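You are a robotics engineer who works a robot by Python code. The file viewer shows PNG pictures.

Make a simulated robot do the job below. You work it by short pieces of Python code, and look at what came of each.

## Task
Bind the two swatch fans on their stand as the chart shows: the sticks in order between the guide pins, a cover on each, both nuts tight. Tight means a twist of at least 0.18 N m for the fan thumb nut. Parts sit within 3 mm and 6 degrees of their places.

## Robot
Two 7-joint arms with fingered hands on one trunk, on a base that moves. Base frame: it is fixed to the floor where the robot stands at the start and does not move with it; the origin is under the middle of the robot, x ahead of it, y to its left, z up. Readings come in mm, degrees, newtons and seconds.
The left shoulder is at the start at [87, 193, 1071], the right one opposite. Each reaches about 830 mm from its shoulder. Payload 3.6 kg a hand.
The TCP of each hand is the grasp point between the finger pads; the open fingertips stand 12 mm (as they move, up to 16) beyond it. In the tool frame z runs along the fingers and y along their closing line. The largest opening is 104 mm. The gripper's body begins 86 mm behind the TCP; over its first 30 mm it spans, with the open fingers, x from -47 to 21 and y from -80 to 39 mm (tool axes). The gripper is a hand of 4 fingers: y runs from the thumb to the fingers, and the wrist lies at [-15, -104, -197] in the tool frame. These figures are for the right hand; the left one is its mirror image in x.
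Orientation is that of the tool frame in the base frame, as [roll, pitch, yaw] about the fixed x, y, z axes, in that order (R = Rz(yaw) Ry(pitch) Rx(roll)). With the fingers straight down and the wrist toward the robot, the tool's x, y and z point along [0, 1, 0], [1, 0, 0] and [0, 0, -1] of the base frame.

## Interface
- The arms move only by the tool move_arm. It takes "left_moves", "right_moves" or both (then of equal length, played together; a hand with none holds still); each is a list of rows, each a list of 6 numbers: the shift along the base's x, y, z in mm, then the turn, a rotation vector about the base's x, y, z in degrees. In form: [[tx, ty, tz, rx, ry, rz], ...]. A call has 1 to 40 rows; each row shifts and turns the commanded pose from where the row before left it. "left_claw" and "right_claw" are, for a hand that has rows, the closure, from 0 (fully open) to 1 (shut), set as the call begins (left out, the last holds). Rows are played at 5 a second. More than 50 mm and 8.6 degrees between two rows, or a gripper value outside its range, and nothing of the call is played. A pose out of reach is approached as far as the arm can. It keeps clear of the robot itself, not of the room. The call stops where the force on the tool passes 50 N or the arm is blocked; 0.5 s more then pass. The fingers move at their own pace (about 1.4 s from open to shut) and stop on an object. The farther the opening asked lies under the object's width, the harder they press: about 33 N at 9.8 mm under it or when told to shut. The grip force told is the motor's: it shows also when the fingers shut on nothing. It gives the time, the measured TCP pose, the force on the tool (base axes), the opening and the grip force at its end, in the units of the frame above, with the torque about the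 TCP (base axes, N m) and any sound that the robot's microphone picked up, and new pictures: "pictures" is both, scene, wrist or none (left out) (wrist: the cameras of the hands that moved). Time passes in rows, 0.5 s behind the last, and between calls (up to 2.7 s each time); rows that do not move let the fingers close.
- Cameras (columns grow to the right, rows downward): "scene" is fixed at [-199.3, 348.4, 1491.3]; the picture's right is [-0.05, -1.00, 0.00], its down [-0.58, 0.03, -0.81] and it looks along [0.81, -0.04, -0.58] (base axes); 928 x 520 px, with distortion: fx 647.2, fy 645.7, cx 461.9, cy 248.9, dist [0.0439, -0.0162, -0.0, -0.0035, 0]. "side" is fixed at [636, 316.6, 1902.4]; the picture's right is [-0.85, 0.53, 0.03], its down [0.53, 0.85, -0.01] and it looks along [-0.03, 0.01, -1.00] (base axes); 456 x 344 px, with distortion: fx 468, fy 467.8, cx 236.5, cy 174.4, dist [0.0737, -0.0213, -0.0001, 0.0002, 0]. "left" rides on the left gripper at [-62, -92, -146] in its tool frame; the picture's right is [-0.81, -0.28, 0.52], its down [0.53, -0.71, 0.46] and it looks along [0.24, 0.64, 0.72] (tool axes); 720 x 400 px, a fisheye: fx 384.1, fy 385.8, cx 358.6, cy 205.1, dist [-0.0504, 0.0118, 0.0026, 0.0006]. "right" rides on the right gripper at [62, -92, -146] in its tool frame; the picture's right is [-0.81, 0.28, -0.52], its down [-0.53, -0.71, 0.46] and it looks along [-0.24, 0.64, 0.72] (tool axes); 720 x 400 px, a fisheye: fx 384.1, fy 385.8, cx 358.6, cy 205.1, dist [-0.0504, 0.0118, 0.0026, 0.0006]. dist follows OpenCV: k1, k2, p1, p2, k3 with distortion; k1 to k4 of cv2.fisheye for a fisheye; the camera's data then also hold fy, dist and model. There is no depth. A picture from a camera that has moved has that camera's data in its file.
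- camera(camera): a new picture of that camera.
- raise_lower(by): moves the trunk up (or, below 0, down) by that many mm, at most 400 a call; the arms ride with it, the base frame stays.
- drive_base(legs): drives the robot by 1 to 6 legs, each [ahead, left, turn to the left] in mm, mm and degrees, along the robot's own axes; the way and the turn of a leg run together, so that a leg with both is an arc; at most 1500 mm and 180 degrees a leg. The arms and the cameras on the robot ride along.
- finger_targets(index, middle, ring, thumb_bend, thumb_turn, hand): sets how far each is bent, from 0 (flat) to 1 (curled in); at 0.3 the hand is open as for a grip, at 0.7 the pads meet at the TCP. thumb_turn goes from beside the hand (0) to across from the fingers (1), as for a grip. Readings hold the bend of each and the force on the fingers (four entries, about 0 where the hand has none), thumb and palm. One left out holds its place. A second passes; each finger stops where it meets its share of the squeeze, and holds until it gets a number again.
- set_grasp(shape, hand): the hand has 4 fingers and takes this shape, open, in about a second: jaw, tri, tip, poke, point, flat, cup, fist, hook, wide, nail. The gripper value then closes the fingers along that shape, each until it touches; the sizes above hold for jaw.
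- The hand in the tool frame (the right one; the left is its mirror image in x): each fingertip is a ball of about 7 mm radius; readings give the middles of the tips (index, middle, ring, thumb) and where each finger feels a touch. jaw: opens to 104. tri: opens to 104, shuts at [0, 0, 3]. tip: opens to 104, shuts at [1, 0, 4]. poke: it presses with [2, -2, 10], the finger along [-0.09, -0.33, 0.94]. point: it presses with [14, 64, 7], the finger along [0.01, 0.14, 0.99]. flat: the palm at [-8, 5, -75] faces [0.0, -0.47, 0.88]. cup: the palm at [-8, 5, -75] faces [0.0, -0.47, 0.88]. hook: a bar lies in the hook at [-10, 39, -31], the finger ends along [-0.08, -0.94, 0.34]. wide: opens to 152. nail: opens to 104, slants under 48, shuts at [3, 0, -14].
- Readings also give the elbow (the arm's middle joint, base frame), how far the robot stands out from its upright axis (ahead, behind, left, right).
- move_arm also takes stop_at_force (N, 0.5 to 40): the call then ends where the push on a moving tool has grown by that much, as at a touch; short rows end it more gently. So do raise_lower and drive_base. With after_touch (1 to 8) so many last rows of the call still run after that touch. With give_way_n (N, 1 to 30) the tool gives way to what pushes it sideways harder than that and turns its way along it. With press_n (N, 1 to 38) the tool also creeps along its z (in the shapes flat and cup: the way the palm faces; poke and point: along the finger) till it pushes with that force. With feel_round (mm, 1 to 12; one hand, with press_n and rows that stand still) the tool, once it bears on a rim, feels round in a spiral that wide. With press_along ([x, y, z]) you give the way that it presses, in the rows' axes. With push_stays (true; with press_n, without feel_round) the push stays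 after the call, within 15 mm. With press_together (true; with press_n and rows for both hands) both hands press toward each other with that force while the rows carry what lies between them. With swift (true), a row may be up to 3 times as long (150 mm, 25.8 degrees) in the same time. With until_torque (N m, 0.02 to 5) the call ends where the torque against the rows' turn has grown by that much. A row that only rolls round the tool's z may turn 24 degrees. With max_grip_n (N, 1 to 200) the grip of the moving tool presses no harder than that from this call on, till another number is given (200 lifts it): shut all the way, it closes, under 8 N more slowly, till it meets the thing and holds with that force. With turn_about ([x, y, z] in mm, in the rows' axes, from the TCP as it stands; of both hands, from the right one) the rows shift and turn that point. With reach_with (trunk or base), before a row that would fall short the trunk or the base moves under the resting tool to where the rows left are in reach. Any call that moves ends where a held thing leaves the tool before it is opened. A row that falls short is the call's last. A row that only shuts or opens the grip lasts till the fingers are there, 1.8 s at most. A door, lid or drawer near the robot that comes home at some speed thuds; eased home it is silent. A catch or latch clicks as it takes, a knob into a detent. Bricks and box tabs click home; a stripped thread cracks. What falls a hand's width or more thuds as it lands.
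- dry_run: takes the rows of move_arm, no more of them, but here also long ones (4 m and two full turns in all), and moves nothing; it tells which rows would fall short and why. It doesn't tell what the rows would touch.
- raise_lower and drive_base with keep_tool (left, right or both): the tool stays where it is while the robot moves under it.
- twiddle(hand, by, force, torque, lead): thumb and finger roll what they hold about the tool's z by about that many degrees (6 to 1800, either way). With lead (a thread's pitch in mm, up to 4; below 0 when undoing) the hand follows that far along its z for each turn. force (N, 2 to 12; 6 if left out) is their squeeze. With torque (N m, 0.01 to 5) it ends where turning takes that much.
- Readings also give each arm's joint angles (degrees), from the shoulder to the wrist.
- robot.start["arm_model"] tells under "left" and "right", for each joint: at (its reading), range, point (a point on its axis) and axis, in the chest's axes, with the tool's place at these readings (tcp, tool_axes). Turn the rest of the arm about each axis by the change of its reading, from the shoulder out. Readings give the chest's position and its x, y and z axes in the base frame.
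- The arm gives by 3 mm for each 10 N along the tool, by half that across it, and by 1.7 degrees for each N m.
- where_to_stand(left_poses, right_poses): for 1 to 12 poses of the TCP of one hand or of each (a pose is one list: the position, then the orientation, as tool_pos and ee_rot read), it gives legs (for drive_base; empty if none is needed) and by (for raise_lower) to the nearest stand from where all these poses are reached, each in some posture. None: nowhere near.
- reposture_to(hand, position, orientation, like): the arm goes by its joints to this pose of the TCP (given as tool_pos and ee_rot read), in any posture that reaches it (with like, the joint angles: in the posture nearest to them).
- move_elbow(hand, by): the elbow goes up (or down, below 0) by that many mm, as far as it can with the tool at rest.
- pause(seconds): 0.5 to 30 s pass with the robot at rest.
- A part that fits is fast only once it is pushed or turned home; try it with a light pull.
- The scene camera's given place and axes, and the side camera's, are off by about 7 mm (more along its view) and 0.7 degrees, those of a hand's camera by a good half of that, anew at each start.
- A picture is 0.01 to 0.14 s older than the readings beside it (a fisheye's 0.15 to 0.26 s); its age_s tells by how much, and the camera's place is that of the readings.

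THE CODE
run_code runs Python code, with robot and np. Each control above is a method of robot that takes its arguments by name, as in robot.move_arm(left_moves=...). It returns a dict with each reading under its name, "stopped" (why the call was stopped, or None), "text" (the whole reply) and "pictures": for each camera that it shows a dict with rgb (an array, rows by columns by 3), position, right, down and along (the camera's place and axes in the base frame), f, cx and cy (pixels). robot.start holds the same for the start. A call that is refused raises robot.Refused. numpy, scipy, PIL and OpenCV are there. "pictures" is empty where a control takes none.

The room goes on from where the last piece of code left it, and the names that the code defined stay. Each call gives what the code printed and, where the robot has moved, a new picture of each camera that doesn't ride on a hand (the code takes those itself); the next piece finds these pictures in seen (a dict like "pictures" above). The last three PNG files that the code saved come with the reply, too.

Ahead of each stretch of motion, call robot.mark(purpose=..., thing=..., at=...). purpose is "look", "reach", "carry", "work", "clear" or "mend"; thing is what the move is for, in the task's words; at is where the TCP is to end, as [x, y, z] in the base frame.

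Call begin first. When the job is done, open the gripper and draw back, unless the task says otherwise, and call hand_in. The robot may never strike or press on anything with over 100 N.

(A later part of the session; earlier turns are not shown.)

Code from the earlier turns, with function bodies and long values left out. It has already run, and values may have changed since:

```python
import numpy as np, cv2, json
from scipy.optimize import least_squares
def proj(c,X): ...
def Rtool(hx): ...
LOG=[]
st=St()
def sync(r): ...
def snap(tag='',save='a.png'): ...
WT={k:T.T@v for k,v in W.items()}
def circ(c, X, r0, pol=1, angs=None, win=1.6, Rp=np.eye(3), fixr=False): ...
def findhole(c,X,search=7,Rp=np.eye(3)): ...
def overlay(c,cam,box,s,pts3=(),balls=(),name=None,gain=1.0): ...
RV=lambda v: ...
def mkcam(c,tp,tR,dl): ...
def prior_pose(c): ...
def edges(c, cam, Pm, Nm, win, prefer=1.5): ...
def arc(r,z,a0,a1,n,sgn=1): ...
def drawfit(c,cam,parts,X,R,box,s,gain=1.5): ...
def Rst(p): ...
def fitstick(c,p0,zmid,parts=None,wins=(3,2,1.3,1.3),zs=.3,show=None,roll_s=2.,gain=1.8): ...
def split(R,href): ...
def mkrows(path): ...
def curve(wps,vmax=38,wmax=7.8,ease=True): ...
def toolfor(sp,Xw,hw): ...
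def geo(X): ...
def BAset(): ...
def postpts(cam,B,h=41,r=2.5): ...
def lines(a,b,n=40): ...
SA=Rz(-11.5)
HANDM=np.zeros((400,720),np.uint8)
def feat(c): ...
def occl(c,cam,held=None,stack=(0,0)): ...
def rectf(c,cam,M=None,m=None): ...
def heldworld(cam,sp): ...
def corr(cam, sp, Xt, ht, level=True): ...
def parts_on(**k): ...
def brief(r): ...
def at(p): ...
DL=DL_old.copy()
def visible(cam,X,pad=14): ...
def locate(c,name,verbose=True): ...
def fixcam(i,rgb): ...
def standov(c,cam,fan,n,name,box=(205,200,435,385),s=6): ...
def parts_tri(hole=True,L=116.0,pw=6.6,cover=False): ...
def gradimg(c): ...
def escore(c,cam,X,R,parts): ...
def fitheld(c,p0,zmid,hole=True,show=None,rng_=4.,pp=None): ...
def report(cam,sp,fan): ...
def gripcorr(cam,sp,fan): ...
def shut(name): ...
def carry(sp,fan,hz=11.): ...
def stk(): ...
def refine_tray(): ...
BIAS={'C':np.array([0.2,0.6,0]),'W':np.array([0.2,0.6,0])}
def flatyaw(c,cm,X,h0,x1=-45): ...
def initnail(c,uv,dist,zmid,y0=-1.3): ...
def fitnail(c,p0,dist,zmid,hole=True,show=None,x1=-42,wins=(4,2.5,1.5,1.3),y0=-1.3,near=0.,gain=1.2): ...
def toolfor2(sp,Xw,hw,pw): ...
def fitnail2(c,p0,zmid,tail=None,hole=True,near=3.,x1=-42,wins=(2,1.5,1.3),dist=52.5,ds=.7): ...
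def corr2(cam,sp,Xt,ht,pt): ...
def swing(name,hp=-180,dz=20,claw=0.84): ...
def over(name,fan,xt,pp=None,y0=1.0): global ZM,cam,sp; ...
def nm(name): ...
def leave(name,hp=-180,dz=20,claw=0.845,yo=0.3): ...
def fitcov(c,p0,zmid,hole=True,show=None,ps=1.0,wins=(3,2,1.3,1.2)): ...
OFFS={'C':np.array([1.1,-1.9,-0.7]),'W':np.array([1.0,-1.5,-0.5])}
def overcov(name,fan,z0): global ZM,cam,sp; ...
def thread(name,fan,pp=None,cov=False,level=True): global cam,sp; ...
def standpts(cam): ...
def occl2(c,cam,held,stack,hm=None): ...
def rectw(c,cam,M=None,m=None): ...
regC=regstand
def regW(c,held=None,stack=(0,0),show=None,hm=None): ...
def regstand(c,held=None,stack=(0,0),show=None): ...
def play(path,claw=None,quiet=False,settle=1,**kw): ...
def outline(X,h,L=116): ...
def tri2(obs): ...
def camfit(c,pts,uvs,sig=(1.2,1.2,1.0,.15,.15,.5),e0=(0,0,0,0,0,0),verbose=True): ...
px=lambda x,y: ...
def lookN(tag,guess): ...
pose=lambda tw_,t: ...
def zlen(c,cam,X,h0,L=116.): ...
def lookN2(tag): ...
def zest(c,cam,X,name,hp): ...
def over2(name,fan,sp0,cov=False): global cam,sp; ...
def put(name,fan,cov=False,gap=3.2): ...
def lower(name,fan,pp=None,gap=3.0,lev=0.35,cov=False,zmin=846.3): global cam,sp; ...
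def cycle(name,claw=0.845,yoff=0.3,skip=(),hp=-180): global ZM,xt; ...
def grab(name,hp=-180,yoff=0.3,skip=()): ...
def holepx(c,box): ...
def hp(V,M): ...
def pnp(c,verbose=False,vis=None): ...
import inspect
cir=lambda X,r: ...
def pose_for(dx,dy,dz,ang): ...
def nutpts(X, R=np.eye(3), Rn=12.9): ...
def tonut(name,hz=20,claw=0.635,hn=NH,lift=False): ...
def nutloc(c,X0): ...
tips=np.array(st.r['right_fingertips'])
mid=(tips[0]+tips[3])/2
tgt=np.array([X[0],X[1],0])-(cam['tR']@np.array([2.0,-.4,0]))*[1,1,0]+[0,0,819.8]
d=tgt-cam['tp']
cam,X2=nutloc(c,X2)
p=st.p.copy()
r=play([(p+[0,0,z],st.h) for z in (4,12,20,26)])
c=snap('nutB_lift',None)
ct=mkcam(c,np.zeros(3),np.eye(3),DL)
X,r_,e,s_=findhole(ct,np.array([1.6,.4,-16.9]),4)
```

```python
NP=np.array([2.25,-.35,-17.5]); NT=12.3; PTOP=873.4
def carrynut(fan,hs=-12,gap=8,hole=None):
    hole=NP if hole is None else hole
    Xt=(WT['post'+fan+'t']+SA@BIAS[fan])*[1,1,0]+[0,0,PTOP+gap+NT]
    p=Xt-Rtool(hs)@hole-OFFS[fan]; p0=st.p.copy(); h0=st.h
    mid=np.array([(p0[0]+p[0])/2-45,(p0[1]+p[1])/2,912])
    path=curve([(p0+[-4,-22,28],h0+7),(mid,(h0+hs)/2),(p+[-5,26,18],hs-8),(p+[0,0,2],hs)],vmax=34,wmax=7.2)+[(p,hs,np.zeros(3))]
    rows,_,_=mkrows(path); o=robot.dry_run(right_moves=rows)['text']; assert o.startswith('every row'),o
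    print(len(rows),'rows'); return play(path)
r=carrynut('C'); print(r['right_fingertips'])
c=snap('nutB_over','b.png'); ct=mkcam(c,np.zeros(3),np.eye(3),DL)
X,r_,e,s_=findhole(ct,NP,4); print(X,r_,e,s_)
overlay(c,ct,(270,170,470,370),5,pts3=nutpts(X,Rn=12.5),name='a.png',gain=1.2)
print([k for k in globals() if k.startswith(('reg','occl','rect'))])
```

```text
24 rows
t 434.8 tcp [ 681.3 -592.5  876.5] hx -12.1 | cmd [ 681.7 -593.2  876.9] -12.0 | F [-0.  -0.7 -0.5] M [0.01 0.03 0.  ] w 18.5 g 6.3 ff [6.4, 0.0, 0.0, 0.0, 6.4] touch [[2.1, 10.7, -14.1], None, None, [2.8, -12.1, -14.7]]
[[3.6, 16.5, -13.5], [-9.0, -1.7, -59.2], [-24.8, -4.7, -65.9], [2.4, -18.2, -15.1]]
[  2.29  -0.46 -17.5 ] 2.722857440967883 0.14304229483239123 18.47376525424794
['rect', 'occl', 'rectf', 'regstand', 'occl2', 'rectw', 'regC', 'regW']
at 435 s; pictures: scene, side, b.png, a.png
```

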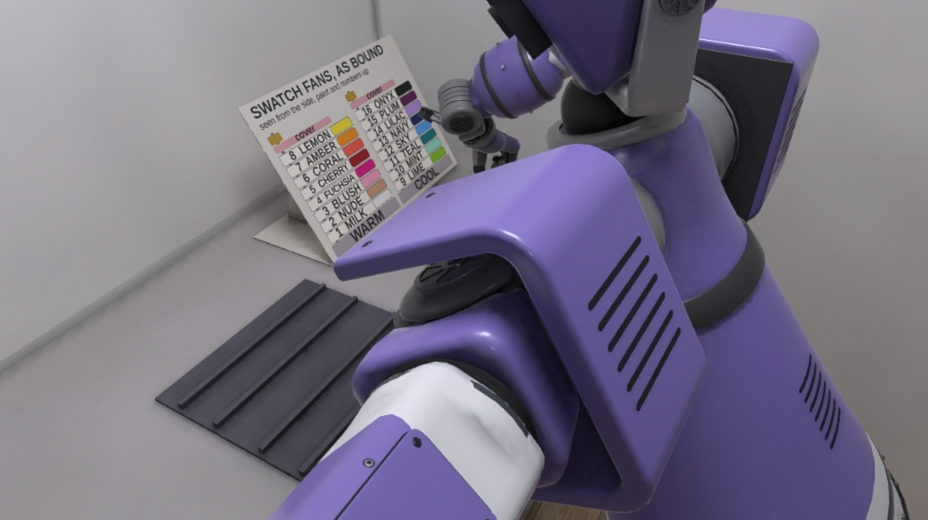

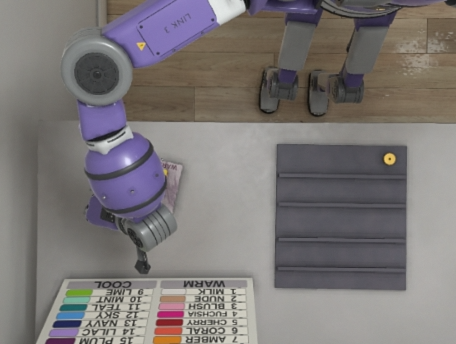

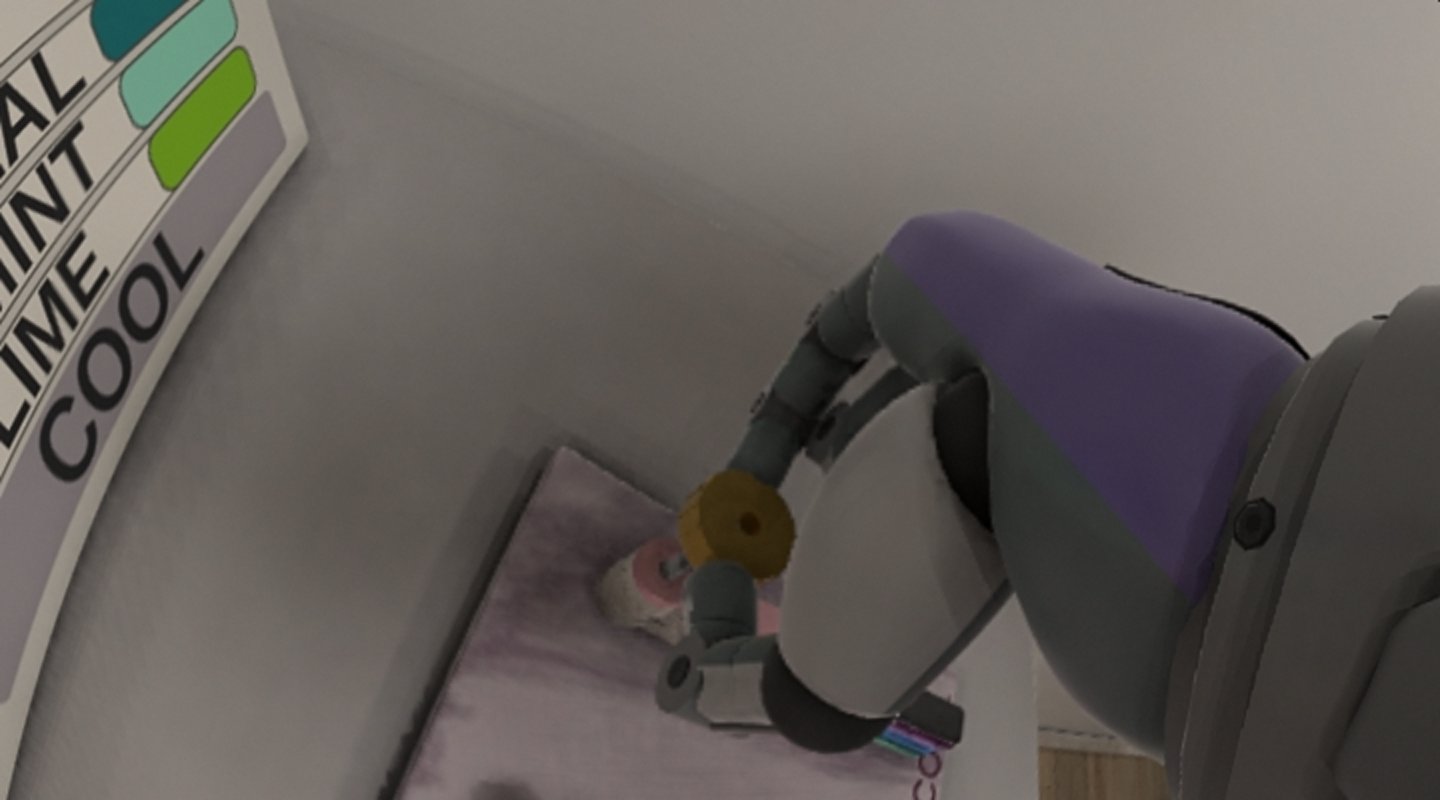

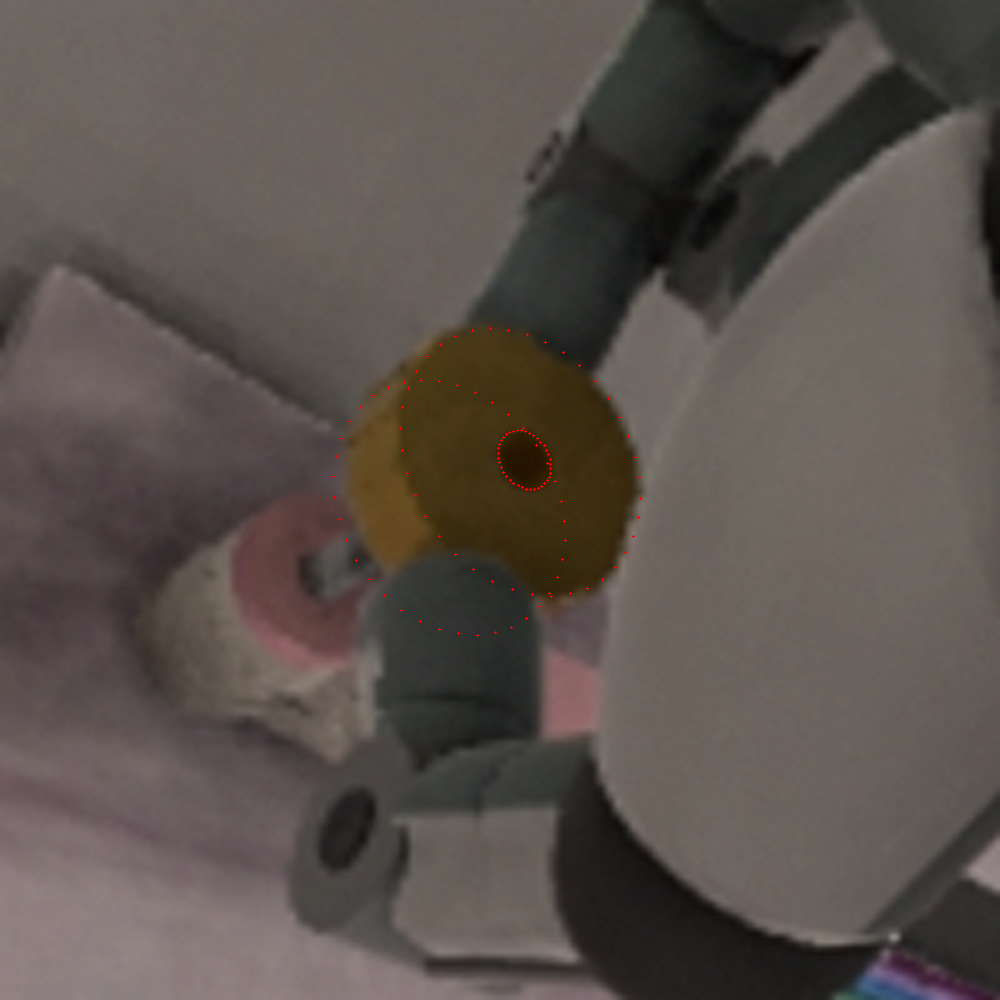

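```python
def Rn_(a,b): return RV([a,b,0])
def fitnut(c,p0,R0=12.55,Tn=9.6,free=False,show=None,y0=None):
    # p: top hole centre (tool), tilt about x, about y
    ct=mkcam(c,np.zeros(3),np.eye(3),DL); p=np.r_[p0[:5],R0,Tn]; 
    def parts(R,Tn): return [arc(2.72,0,0,345,24),arc(R,0,-60,70,18),arc(R,0,115,215,14),arc(R,Tn,-50,15,12)]
    for w in (3,2,1.3,1.2):
        Pm,Nn,Tt=[np.vstack([a[i] for a in parts(p[5],p[6])]) for i in range(3)]; R=Rn_(p[3],p[4])
        q,n,g=edges(c,ct,p[:3]+Pm@R.T,(Nn@R.T,Tt@R.T),w); wt=np.clip(g/8,0,1)
        def f(p):
            Pm=np.vstack([a[0] for a in parts(p[5],p[6])]); R=Rn_(p[3],p[4])
            pr=[(p[2]-p0[2])/.1,p[3]/.2,p[4]/.2,0,0] if free else [(p[2]-p0[2])/(.3 if y0 is None else 3),p[3]/3,p[4]/10,(p[5]-R0)*30,(p[6]-Tn)*30]
            if y0 is not None: pr=pr+[((p[:3]+R@[0,0,3.2])[1]-y0)/.2]
            return np.r_[wt*((proj(ct,p[:3]+Pm@R.T)-q)*n).sum(1)/.3,pr]
        s=least_squares(f,p,loss='soft_l1'); p=s.x
    if show:
        Pm=np.vstack([a[0] for a in parts(p[5],p[6])]); overlay(c,ct,(320,215,420,315),10,pts3=[p[:3]+Pm@Rn_(p[3],p[4]).T],name=show,gain=1.5)
    return p,np.sqrt(np.mean(s.fun[:68]**2))*.3
cs={q['tag']:q for q in LOG}
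for k,z in (('nutB_pre2',.7),('nutB_down',-17.0),('nutB_shut',-17.5),('nutB_lift',-17.5),('nutB_over',-17.5)):
    ct=mkcam(cs[k],np.zeros(3),np.eye(3),DL); X,*_=findhole(ct,np.array([2.2,-.5,z]),4)
    print(k,fitnut(cs[k],np.r_[X,0,0],free=True,show='a.png'))
```

```text
nutB_pre2 (array([ 3.01, -1.  ,  0.72,  0.01, -0.08, 13.  ,  8.14]), np.float64(0.2914537013833257))
nutB_down (array([  1.84,  -0.77, -16.98,   0.05,   0.09,  12.96,   8.34]), np.float64(0.35317860533503037))
nutB_shut (array([  2.22,   0.1 , -17.47,  -0.02,   0.2 ,  12.66,   8.31]), np.float64(0.5460803913028722))
nutB_lift (array([  2.49,  -0.39, -17.48,  -0.02,   0.08,  12.69,   8.58]), np.float64(0.42513857730710997))
nutB_over (array([  2.46,  -0.47, -17.49,   0.1 ,   0.45,  12.61,   8.51]), np.float64(0.3499195386570738))
at 435 s; pictures: a.png
```

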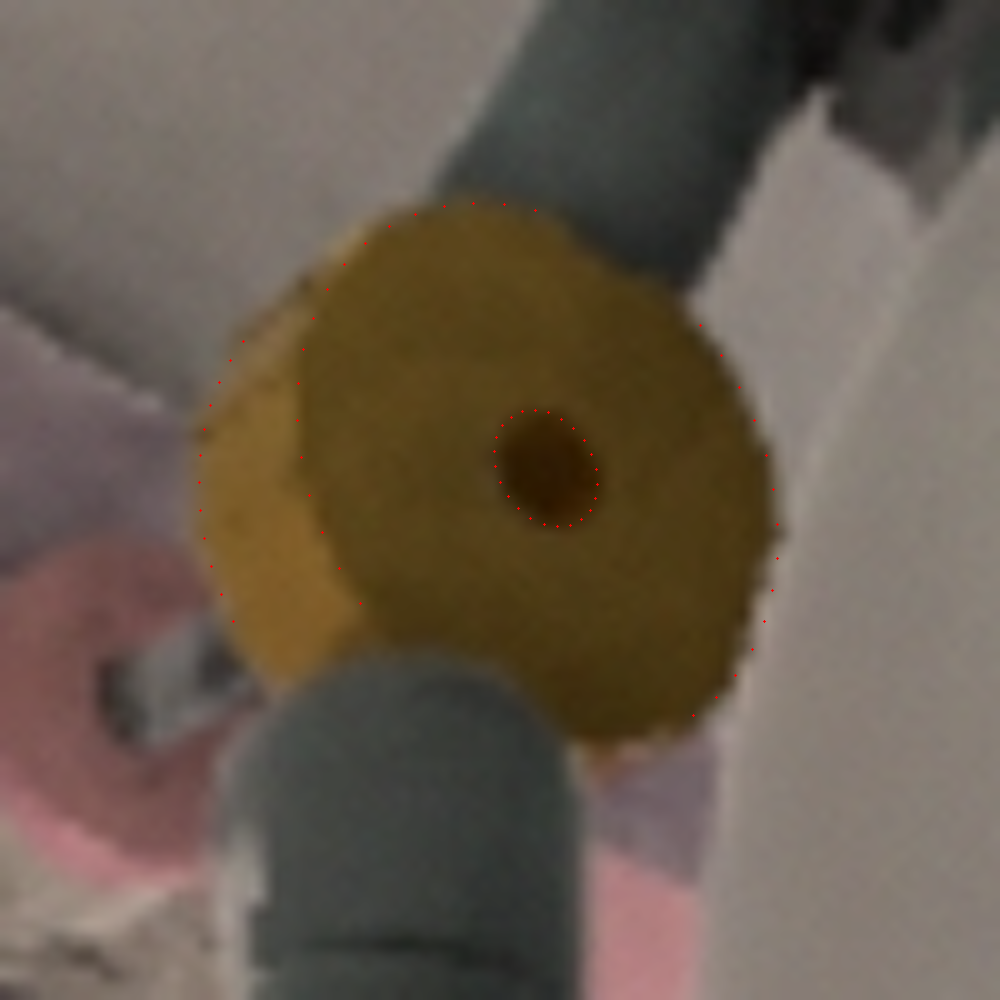

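```python
src=inspect.getsource(fitnut).replace("arc(R,0,115,215,14)","arc(R,0,118,168,14)").replace("R0=12.55,Tn=9.6","R0=12.9,Tn=8.25"); exec(src)
for k,z in (('nutB_down',-17.0),('nutB_shut',-17.5),('nutB_lift',-17.5),('nutB_over',-17.5)):
    ct=mkcam(cs[k],np.zeros(3),np.eye(3),DL); X,*_=findhole(ct,np.array([2.2,-.5,z]),4)
    print(k,fitnut(cs[k],np.r_[X,0,0]))
c=snap('nutB_over2',None); ct=mkcam(c,np.zeros(3),np.eye(3),DL)
pn,rms=fitnut(c,np.r_[2.3,-.45,-17.5,0,0]); print(pn,rms)
NUTM=np.zeros((400,720),np.uint8)
cv2.fillPoly(NUTM,[np.array([(333,250),(345,232),(362,225),(372,190),(405,140),(450,95),(500,100),(720,100),(720,400),(520,400),(500,380),(400,385),(375,372),(325,368),(322,330),(336,310),(336,280)],np.int32)],1)
HANDM0=HANDM
HANDM=NUTM
try:
    cam,e,ncc=regC(c,None,(9,9),show='b.png')
finally: HANDM=HANDM0
print(e,ncc)
def nutrep(cam,pn,fan):
    Rw=cam['tR']@Rn_(pn[3],pn[4]); Xt=cam['tp']+cam['tR']@pn[:3]; Xb=Xt+Rw[:,2]*NT
    d=SA.T@(Xb-WT['post'+fan+'t']); print('hole bottom - post (stand axes)',d[:2],'bottom z %.1f top z %.1f'%(Xb[2],Xt[2]),'lean',np.degrees(SA.T@-Rw[:,2])[:2]); return Xb,Rw
Xb,Rw=nutrep(cam,pn,'C')
Xc,rc,ec=circ(cam,WT['postCt']*[1,1,0]+[0,0,859.],9.05,-1,angs=np.arange(-40,20,4),fixr=True); print(Xc,rc,ec)
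overlay(c,cam,(270,215,420,335),8,pts3=[cir(WT['postCt']-[0,0,11.9],9.05),cir(WT['postCt']-[0,0,11.9],2.5),cir(WT['postCb'],9.05),cir(WT['postCt'],2.5)],name='a.png',gain=1.5);
```

```text
nutB_down (array([  1.87,  -0.76, -17.01,   0.35,  -0.35,  12.93,   8.26]), np.float64(0.3519612768478611))
nutB_shut (array([  1.86,   0.28, -17.15,  -0.26,   1.37,  12.9 ,   8.25]), np.float64(0.490832391953757))
nutB_lift (array([  2.34,  -0.4 , -17.43,   0.62,   0.95,  12.9 ,   8.26]), np.float64(0.39096502717069803))
nutB_over (array([  2.29,  -0.42, -17.36,   1.29,   1.96,  12.9 ,   8.25]), np.float64(0.27885795557284765))
[  2.35  -0.48 -17.46   1.31   2.09  12.9    8.26] 0.2888572631840598
[-0.04 -2.67  0.56 -1.01] 0.7232519016345252
hole bottom - post (stand axes) [-0.48  0.69] bottom z 882.2 top z 894.5 lean [-1.77 -0.97]
[ 687.87 -592.15  859.  ] 9.05 0.30878096128369353
at 435 s; pictures: b.png, a.png
```

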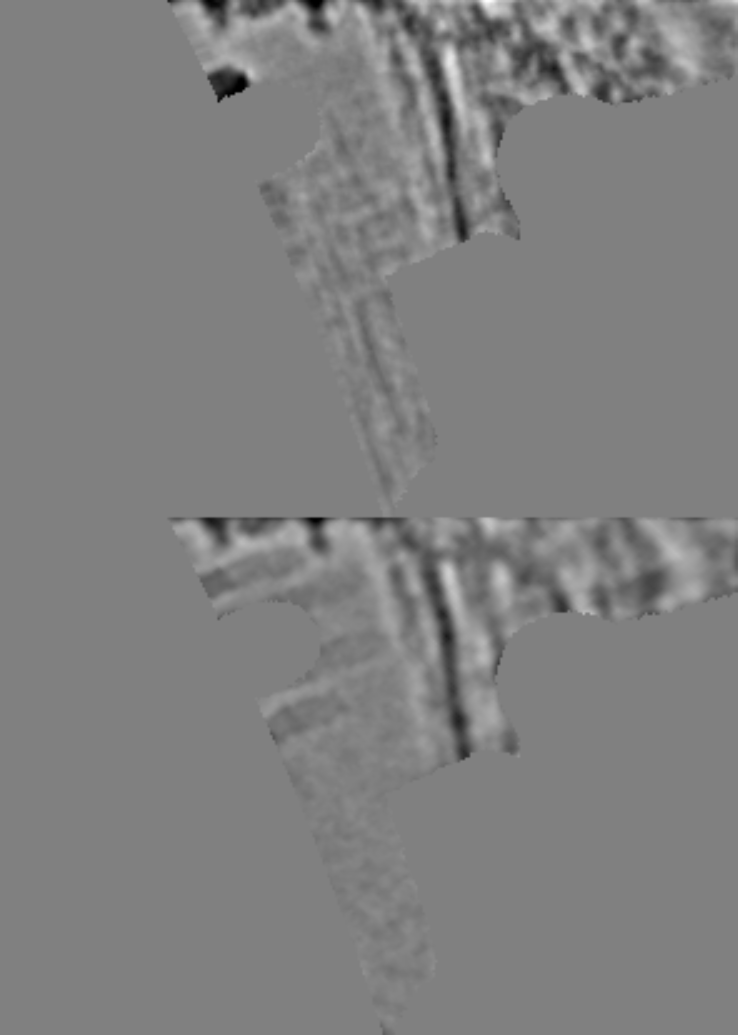

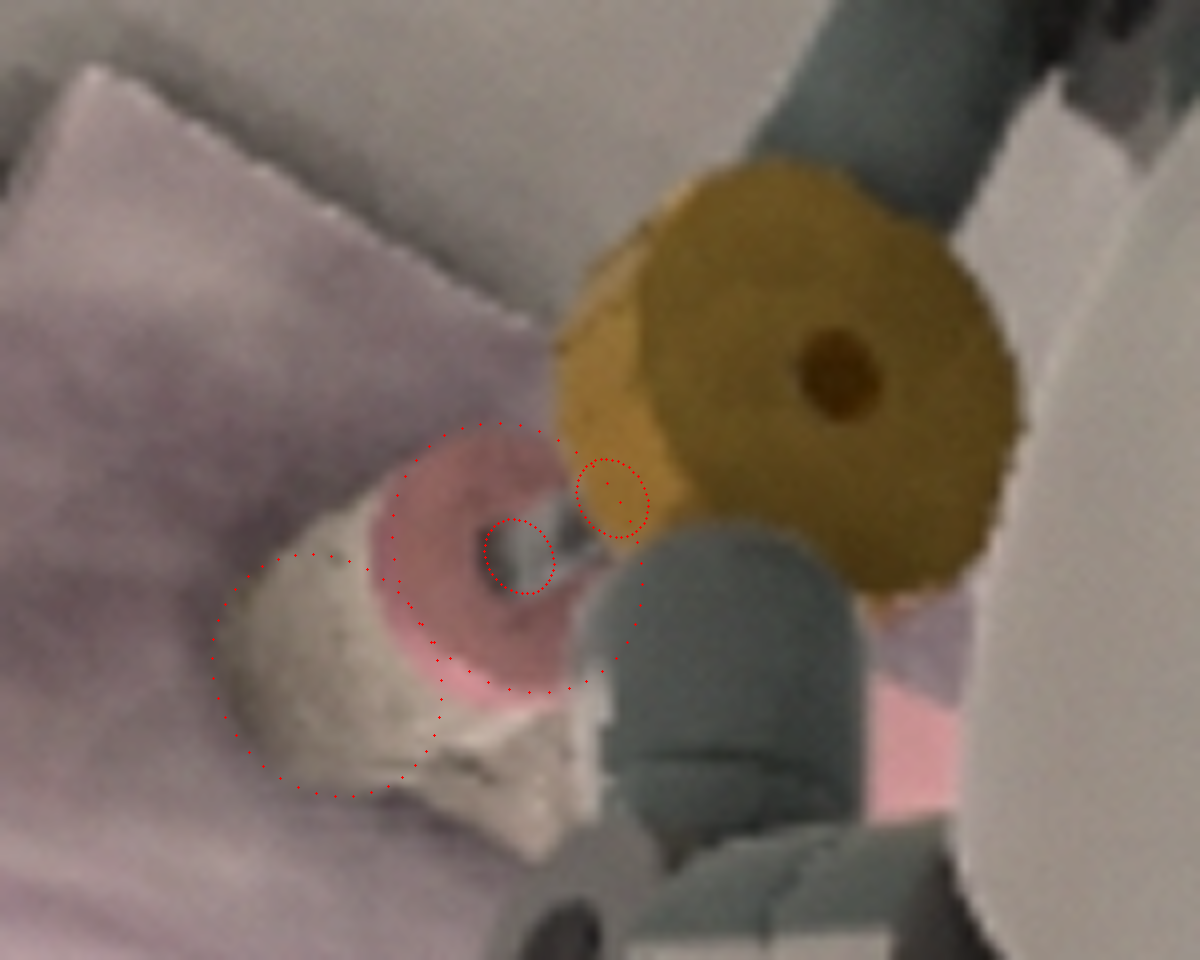

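```python
p=st.p+SA@np.array([.55,-.45,0]); print(st.p,p)
zs=[3,7,9,11,13,15,17,19,21]
r=play([(p-[0,0,z],st.h) for z in zs],stop_at_force=2); print(r['right_fingertips'])
if r['stopped']: pass
def nutlook(tag,fan,p0,y0=None,zoom=True):
    global HANDM,cam
    c=snap(tag,None); pn,rms=fitnut(c,p0,y0=y0); print('nut in tool',pn[:5],round(rms,2))
    HANDM=NUTM
    try: cam,e,ncc=(regC(c,None,(9,9)) if fan=='C' else regW(c,None,(9,9),hm=NUTM))
    finally: HANDM=HANDM0
    print('reg',e,round(ncc,2)); nutrep(cam,pn,fan)
    if zoom: overlay(c,cam,(280,205,430,335),8,pts3=[cir(WT['post'+fan+'t']-[0,0,11.9],9.05),cir(WT['post'+fan+'b'],9.05),cir(WT['post'+fan+'t']+[0,0,2.5],.5)],name='a.png',gain=1.5)
    return c,pn
c,pn2=nutlook('nutB_on','C',pn,y0=-.55)
```

```text
[ 681.7  -593.22  876.9 ] [ 682.15 -593.78  876.9 ]
t 436.9 tcp [ 682.2 -594.2  856.5] hx -12.1 | cmd [ 682.1 -593.8  855.9] -12.0 | F [-1.3 -0.9  0.7] M [-0.01 -0.02  0.  ] w 18.4 g 5.8 ff [7.0, 0.0, 0.0, 0.0, 6.6] touch [[3.0, 12.1, -12.9], None, None, [2.8, -12.6, -15.4]]
[[3.6, 16.5, -13.5], [-9.0, -1.7, -59.2], [-24.8, -4.7, -65.9], [2.4, -18.2, -15.1]]
nut in tool [  2.56  -0.68 -17.8    1.64   1.07] 0.29
reg [ 0.21 -0.64  1.16 -0.82] 0.69
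hole bottom - post (stand axes) [0.6  1.44] bottom z 863.1 top z 875.4 lean [-0.7  -1.22]
at 437 s; pictures: scene, side, a.png
```

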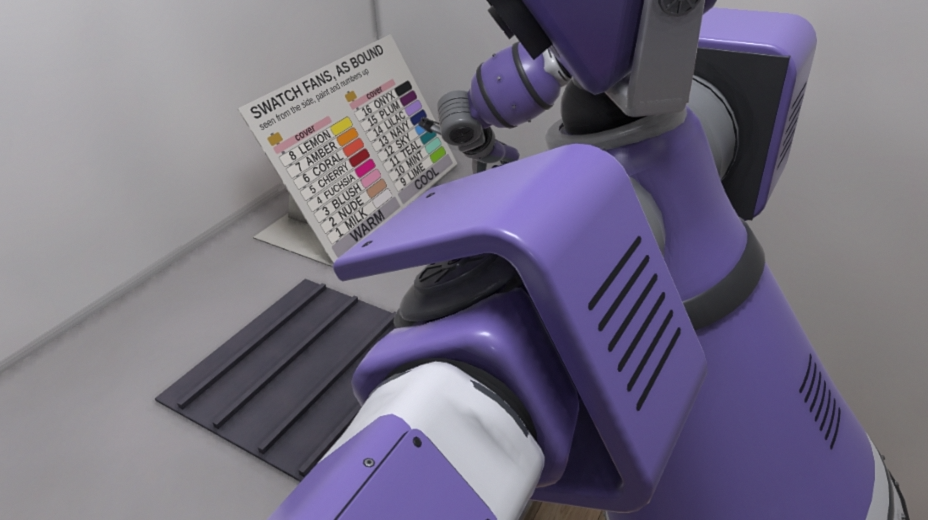

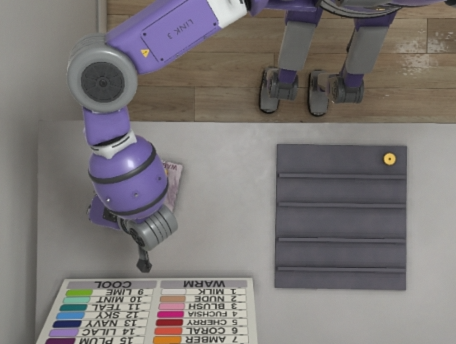

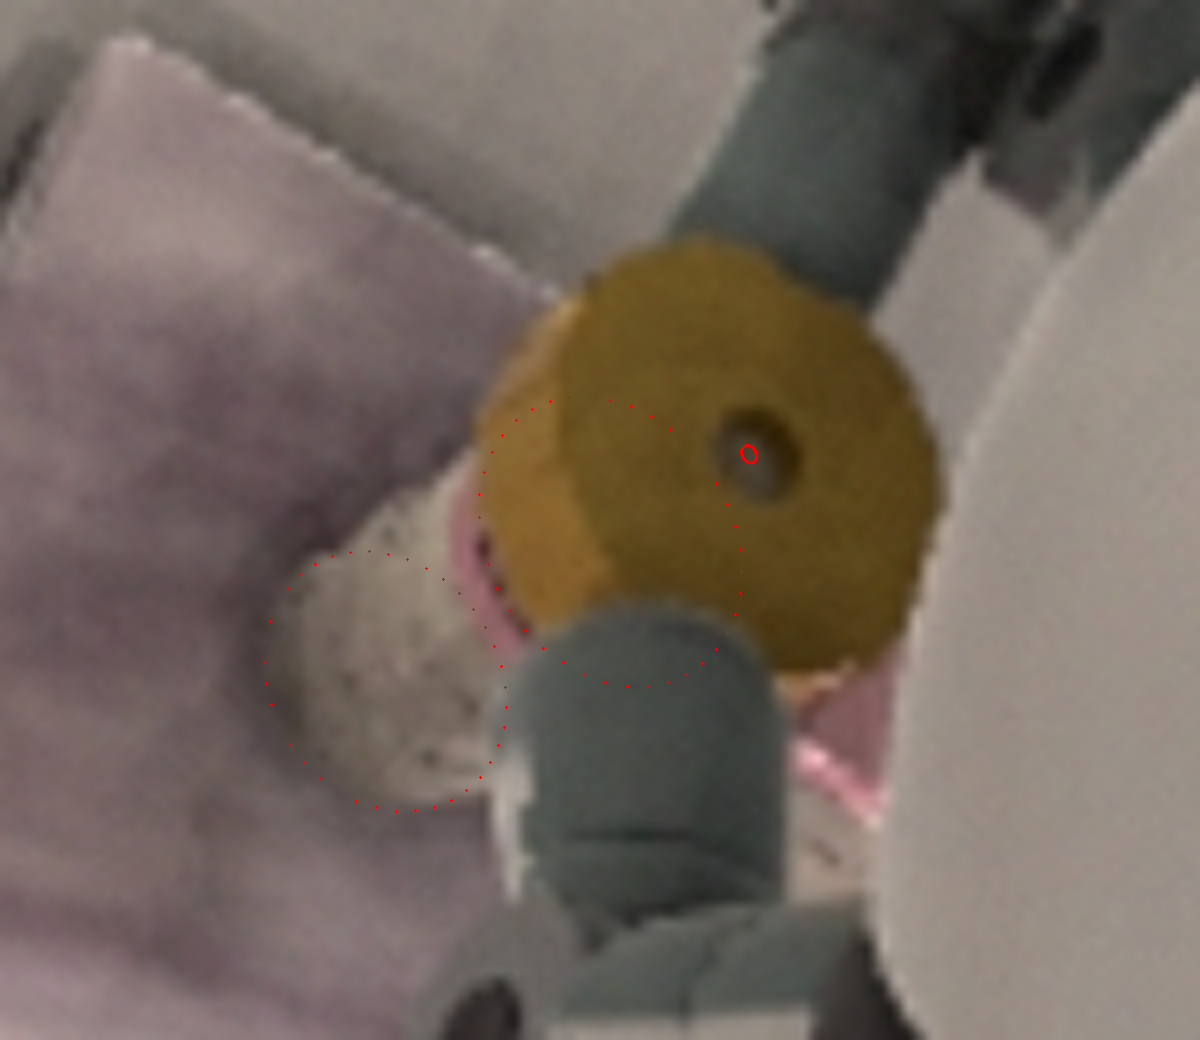

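```python
p=st.p.copy()
r=play([(p-[0,0,z],st.h) for z in (1,2,3,4,4)],stop_at_force=2); print(r['right_fingertips'])
r=robot.pause(seconds=0.5); st.r=r; brief(r)
c,pn3=nutlook('nutB_on2','C',pn2,y0=-.55)
```

```text
t 437.9 tcp [ 682.1 -594.2  856.3] hx -12.1 | cmd [ 682.1 -593.8  855.7] -12.0 | F [-0.2 -0.7  0.2] M [ 0.    0.   -0.01] w 18.3 g 5.9 ff [7.4, 0.0, 0.0, 0.1, 7.0] touch [[2.8, 12.2, -14.1], None, None, [2.4, -13.2, -14.8]]
   ["stopped in row 2 (right hand): the force on the tool changed by as much as was asked; the commanded pose now lies on the row's line, as far along as the tool got"]
[[3.1, 16.0, -13.8], [-9.0, -1.7, -59.2], [-24.8, -4.7, -65.9], [2.4, -18.2, -15.1]]
t 438.4 tcp [ 682.1 -594.2  856.2] hx -12.1 | cmd [ 682.1 -593.8  855.7] -12.0 | F [-0.3 -0.5  1.4] M [-0.02 -0.   -0.01] w 18.3 g 5.9 ff [7.4, 0.0, 0.0, 0.0, 7.0] touch [[2.8, 12.4, -14.5], None, None, [2.9, -12.8, -15.2]]
nut in tool [  2.57  -0.43 -17.98   1.32   0.88] 0.44
reg [ 0.2  -0.74  0.29 -0.82] 0.7
hole bottom - post (stand axes) [0.41 1.01] bottom z 862.2 top z 874.5 lean [-0.51 -0.92]
at 438 s; pictures: scene, side, a.png
```

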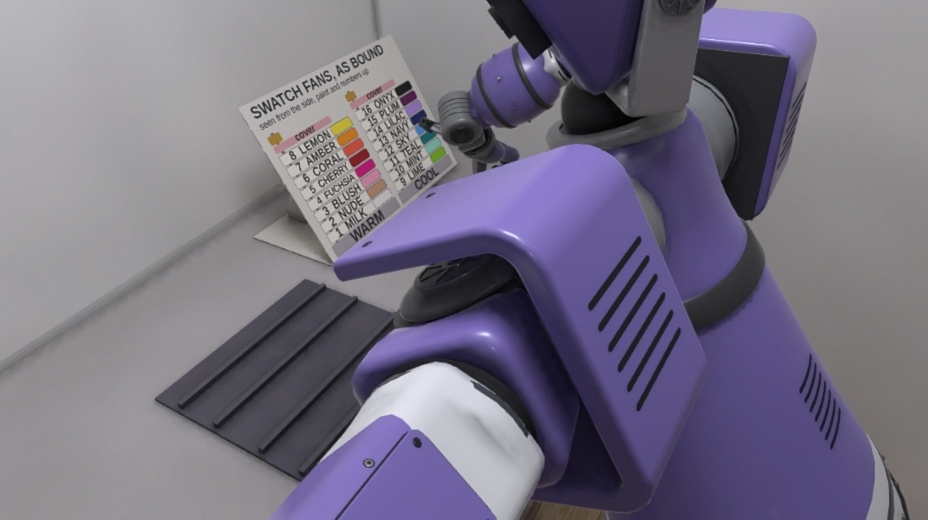

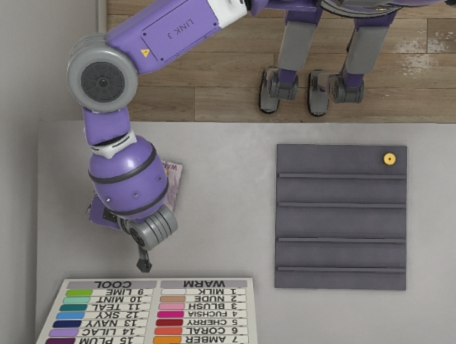

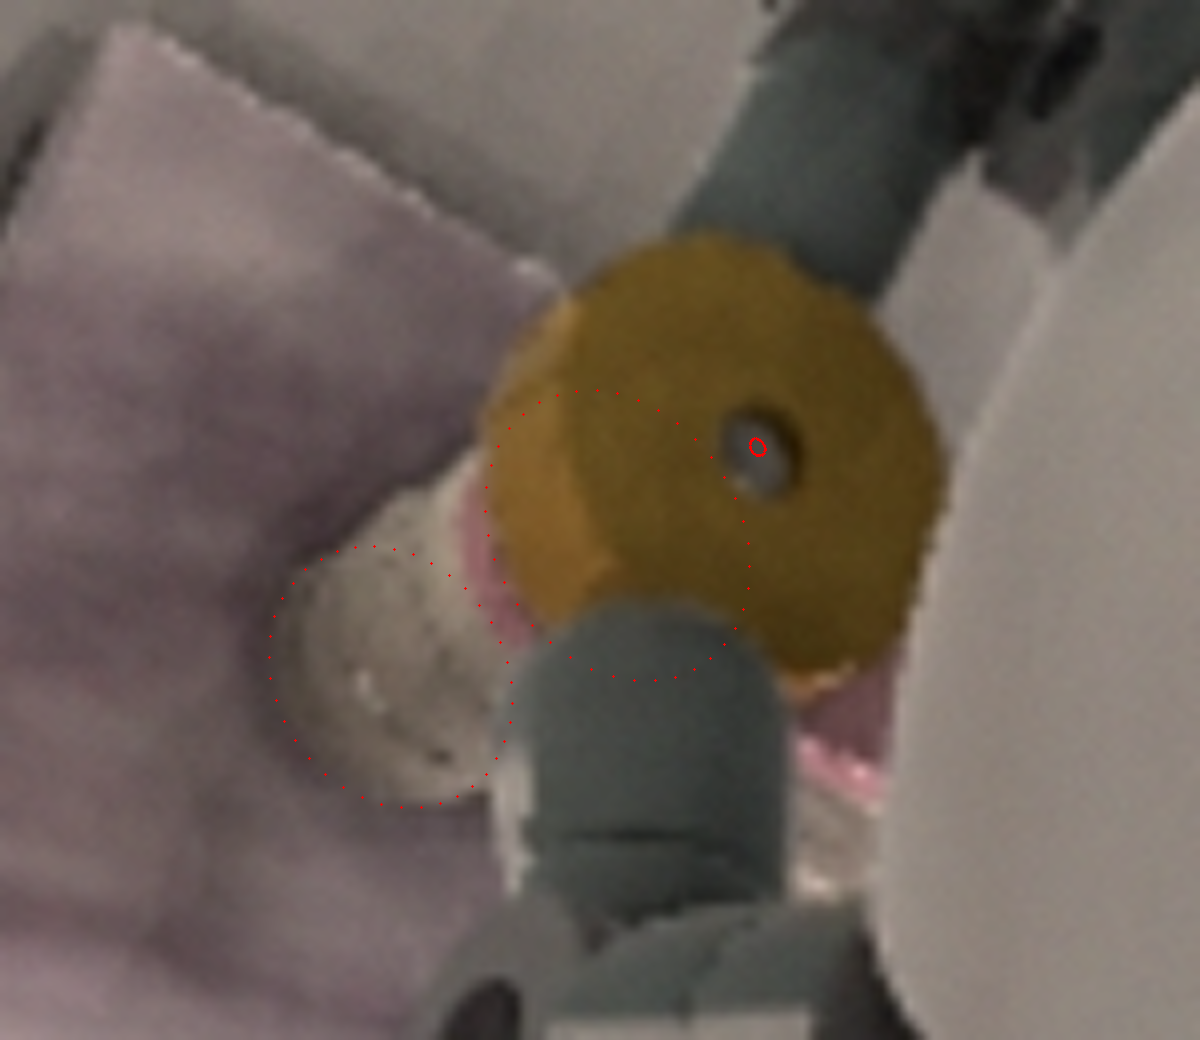

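```python
robot.mark(purpose='work',thing='fan thumb nut of the cool fan',at=at(st.p-[0,0,3]))
r=robot.twiddle(hand='right',by=720,force=6,torque=0.23,lead=1.0); st.r=r; sync(r); brief(r); print(r['right_fingertips']); print(r['text'])
c,pn4=nutlook('nutB_tw1','C',pn3,y0=-.55)
```

```text
t 482.2 tcp [ 681.7 -594.4  853.5] hx -12.1 | cmd [ 681.7 -594.4  853.5] -12.1 | F [ 0.4  0.3 -0.3] M [-0.04  0.04 -0.03] w 26.5 g 0.1 ff [0.0, 0.0, 0.0, 0.0, 0.2] touch None
   ['fingers rolled: 720.0', 'strokes: 22']
[[7.7, 20.9, -14.1], [-9.3, -2.8, -50.1], [-25.1, -6.3, -59.2], [-1.9, -20.1, -14.7]]
t: 482.2
left_tool_pos: [-13.9, 707.2, 1285.5]
left_ee_rot: [179.8, -0.1, 145.2]
left_ft_force: [0.0, 0.5, -0.8]
left_wrist_torque: [0.01, -0.01, -0.02]
left_width: 103.6
left_grasp_force: 0.0
left_shape: jaw
left_bend: [0.3, 0.3, 0.3, 0.3, 0.97]
left_finger forces: [0.0, 0.1, 0.0, 0.0, 0.1, 0.0]
left_fingertips: [[-5.7, 58.3, 3.2], [11.0, 58.7, 3.6], [27.8, 60.1, -0.1], [-0.4, -58.6, 1.9]]
left_joint angles: [80.8, 107.7, -19.9, 100.9, 106.5, -89.9, 4.4]
left_elbow: [-209.8, 440.5, 1304.4]
right_tool_pos: [867.6, 255.6, 853.5]
right_ee_rot: [179.6, 0.4, 45.4]
right_ft_force: [0.0, 0.5, -0.3]
right_wrist_torque: [-0.05, -0.01, -0.03]
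right_width: 26.5
right_grasp_force: 0.1
right_shape: nail
right_bend: [0.71, 0.96, 0.97, 0.5, 1.0]
right_finger forces: [0.0, 0.0, 0.0, 0.0, 0.2, 0.0]
right_fingertips: [[7.7, 20.9, -14.1], [-9.3, -2.8, -50.1], [-25.1, -6.3, -59.2], [-1.9, -20.1, -14.7]]
right_joint angles: [108.2, 60.5, -121.2, 82.6, -118.5, 79.8, -46.3]
right_elbow: [702.2, 93.1, 1210.1]
trunk travel left (down, up): [-463.0, 73.0]
robot x, y, heading: [195.8, 166.1, 55.4]
stands out: [555.0, 260.0, 571.0, 561.0]
chest position: [218.8, 193.0, 1242.9]
chest axes: [[0.5307, 0.764, -0.3669], [-0.8213, 0.5705, 0.0], [0.2093, 0.3014, 0.9303]]
stops so far: 1
fingers rolled: 720.0
strokes: 22
nut in tool [  2.84  -0.78 -18.38   0.     2.42] 0.35
reg [-0.05 -1.15 -0.38 -0.29] 0.65
hole bottom - post (stand axes) [0.57 0.29] bottom z 859.3 top z 871.6 lean [-1.98  0.42]
at 482 s; pictures: scene, side, a.png
```

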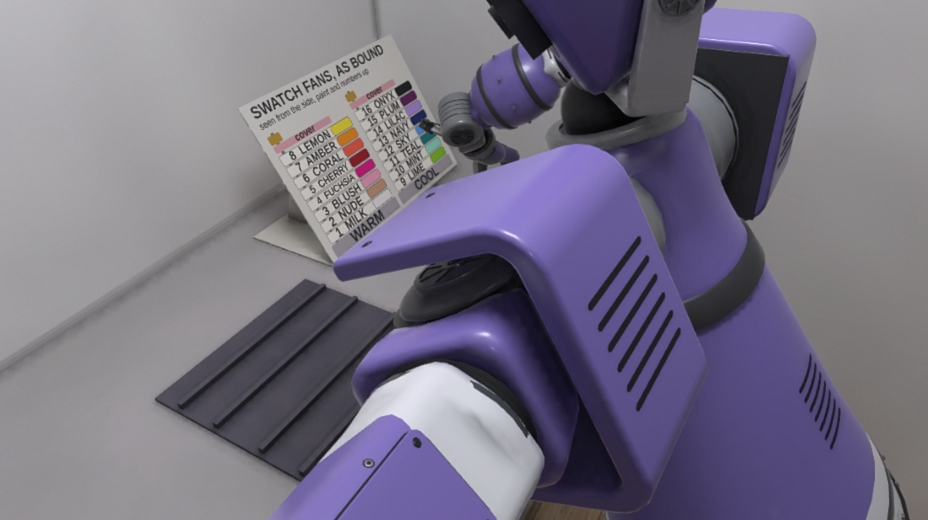

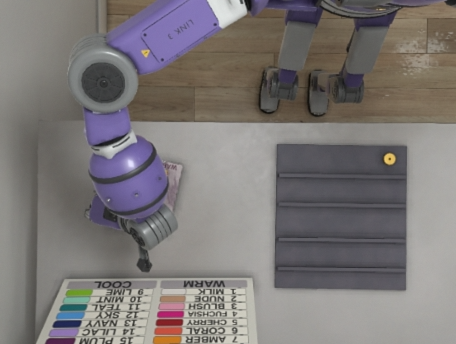

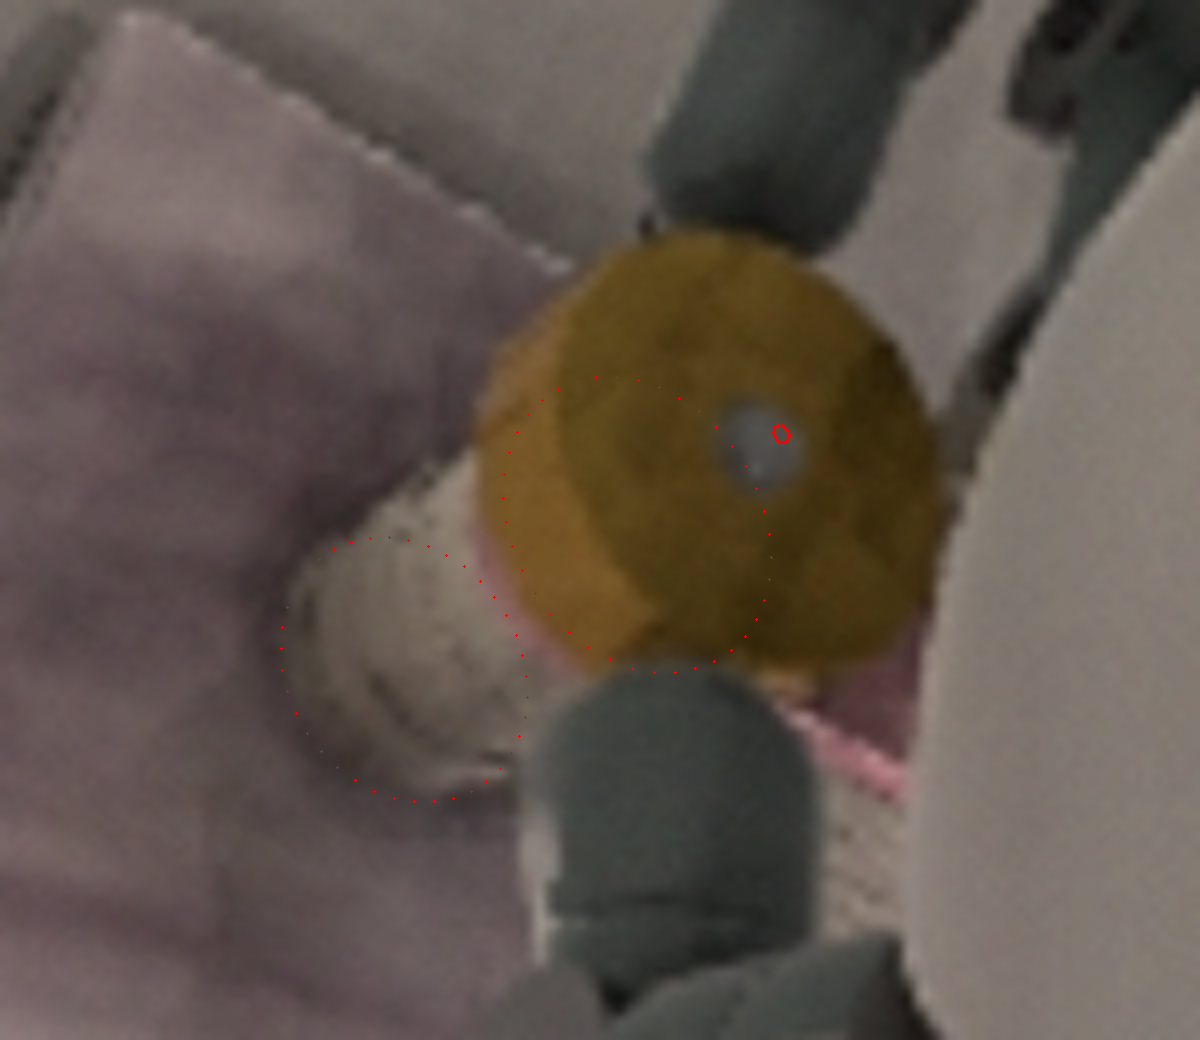

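```python
r=robot.twiddle(hand='right',by=540,force=6,torque=0.23,lead=1.0); st.r=r; sync(r); brief(r); print(r['right_fingertips'])
c,pn5=nutlook('nutB_tw2','C',pn4,y0=-.55)
```

```text
t 536.5 tcp [ 689.3 -592.   851.5] hx 31.3 | cmd [ 689.3 -592.   851.5] 31.3 | F [-0.9 -0.1  0.4] M [-0.03  0.01  0.05] w 0.3 g 8.8 ff [0.0, 0.0, 0.0, 0.0, 0.0] touch None
   ['fingers rolled: 457.0', 'strokes: 12', 'stopped: the grip shut on nothing']
[[3.5, 2.8, -14.4], [-7.8, -2.8, -58.3], [-23.6, -3.4, -65.1], [2.0, -7.5, -15.3]]
nut in tool [  2.35  -1.46 -19.48 -14.43  15.23] 0.42
reg [-0.69 -0.22  2.8  -2.44] 0.09
hole bottom - post (stand axes) [8.56 6.67] bottom z 862.0 top z 873.6 lean [-19.96   1.4 ]
at 537 s; pictures: scene, side, a.png
```

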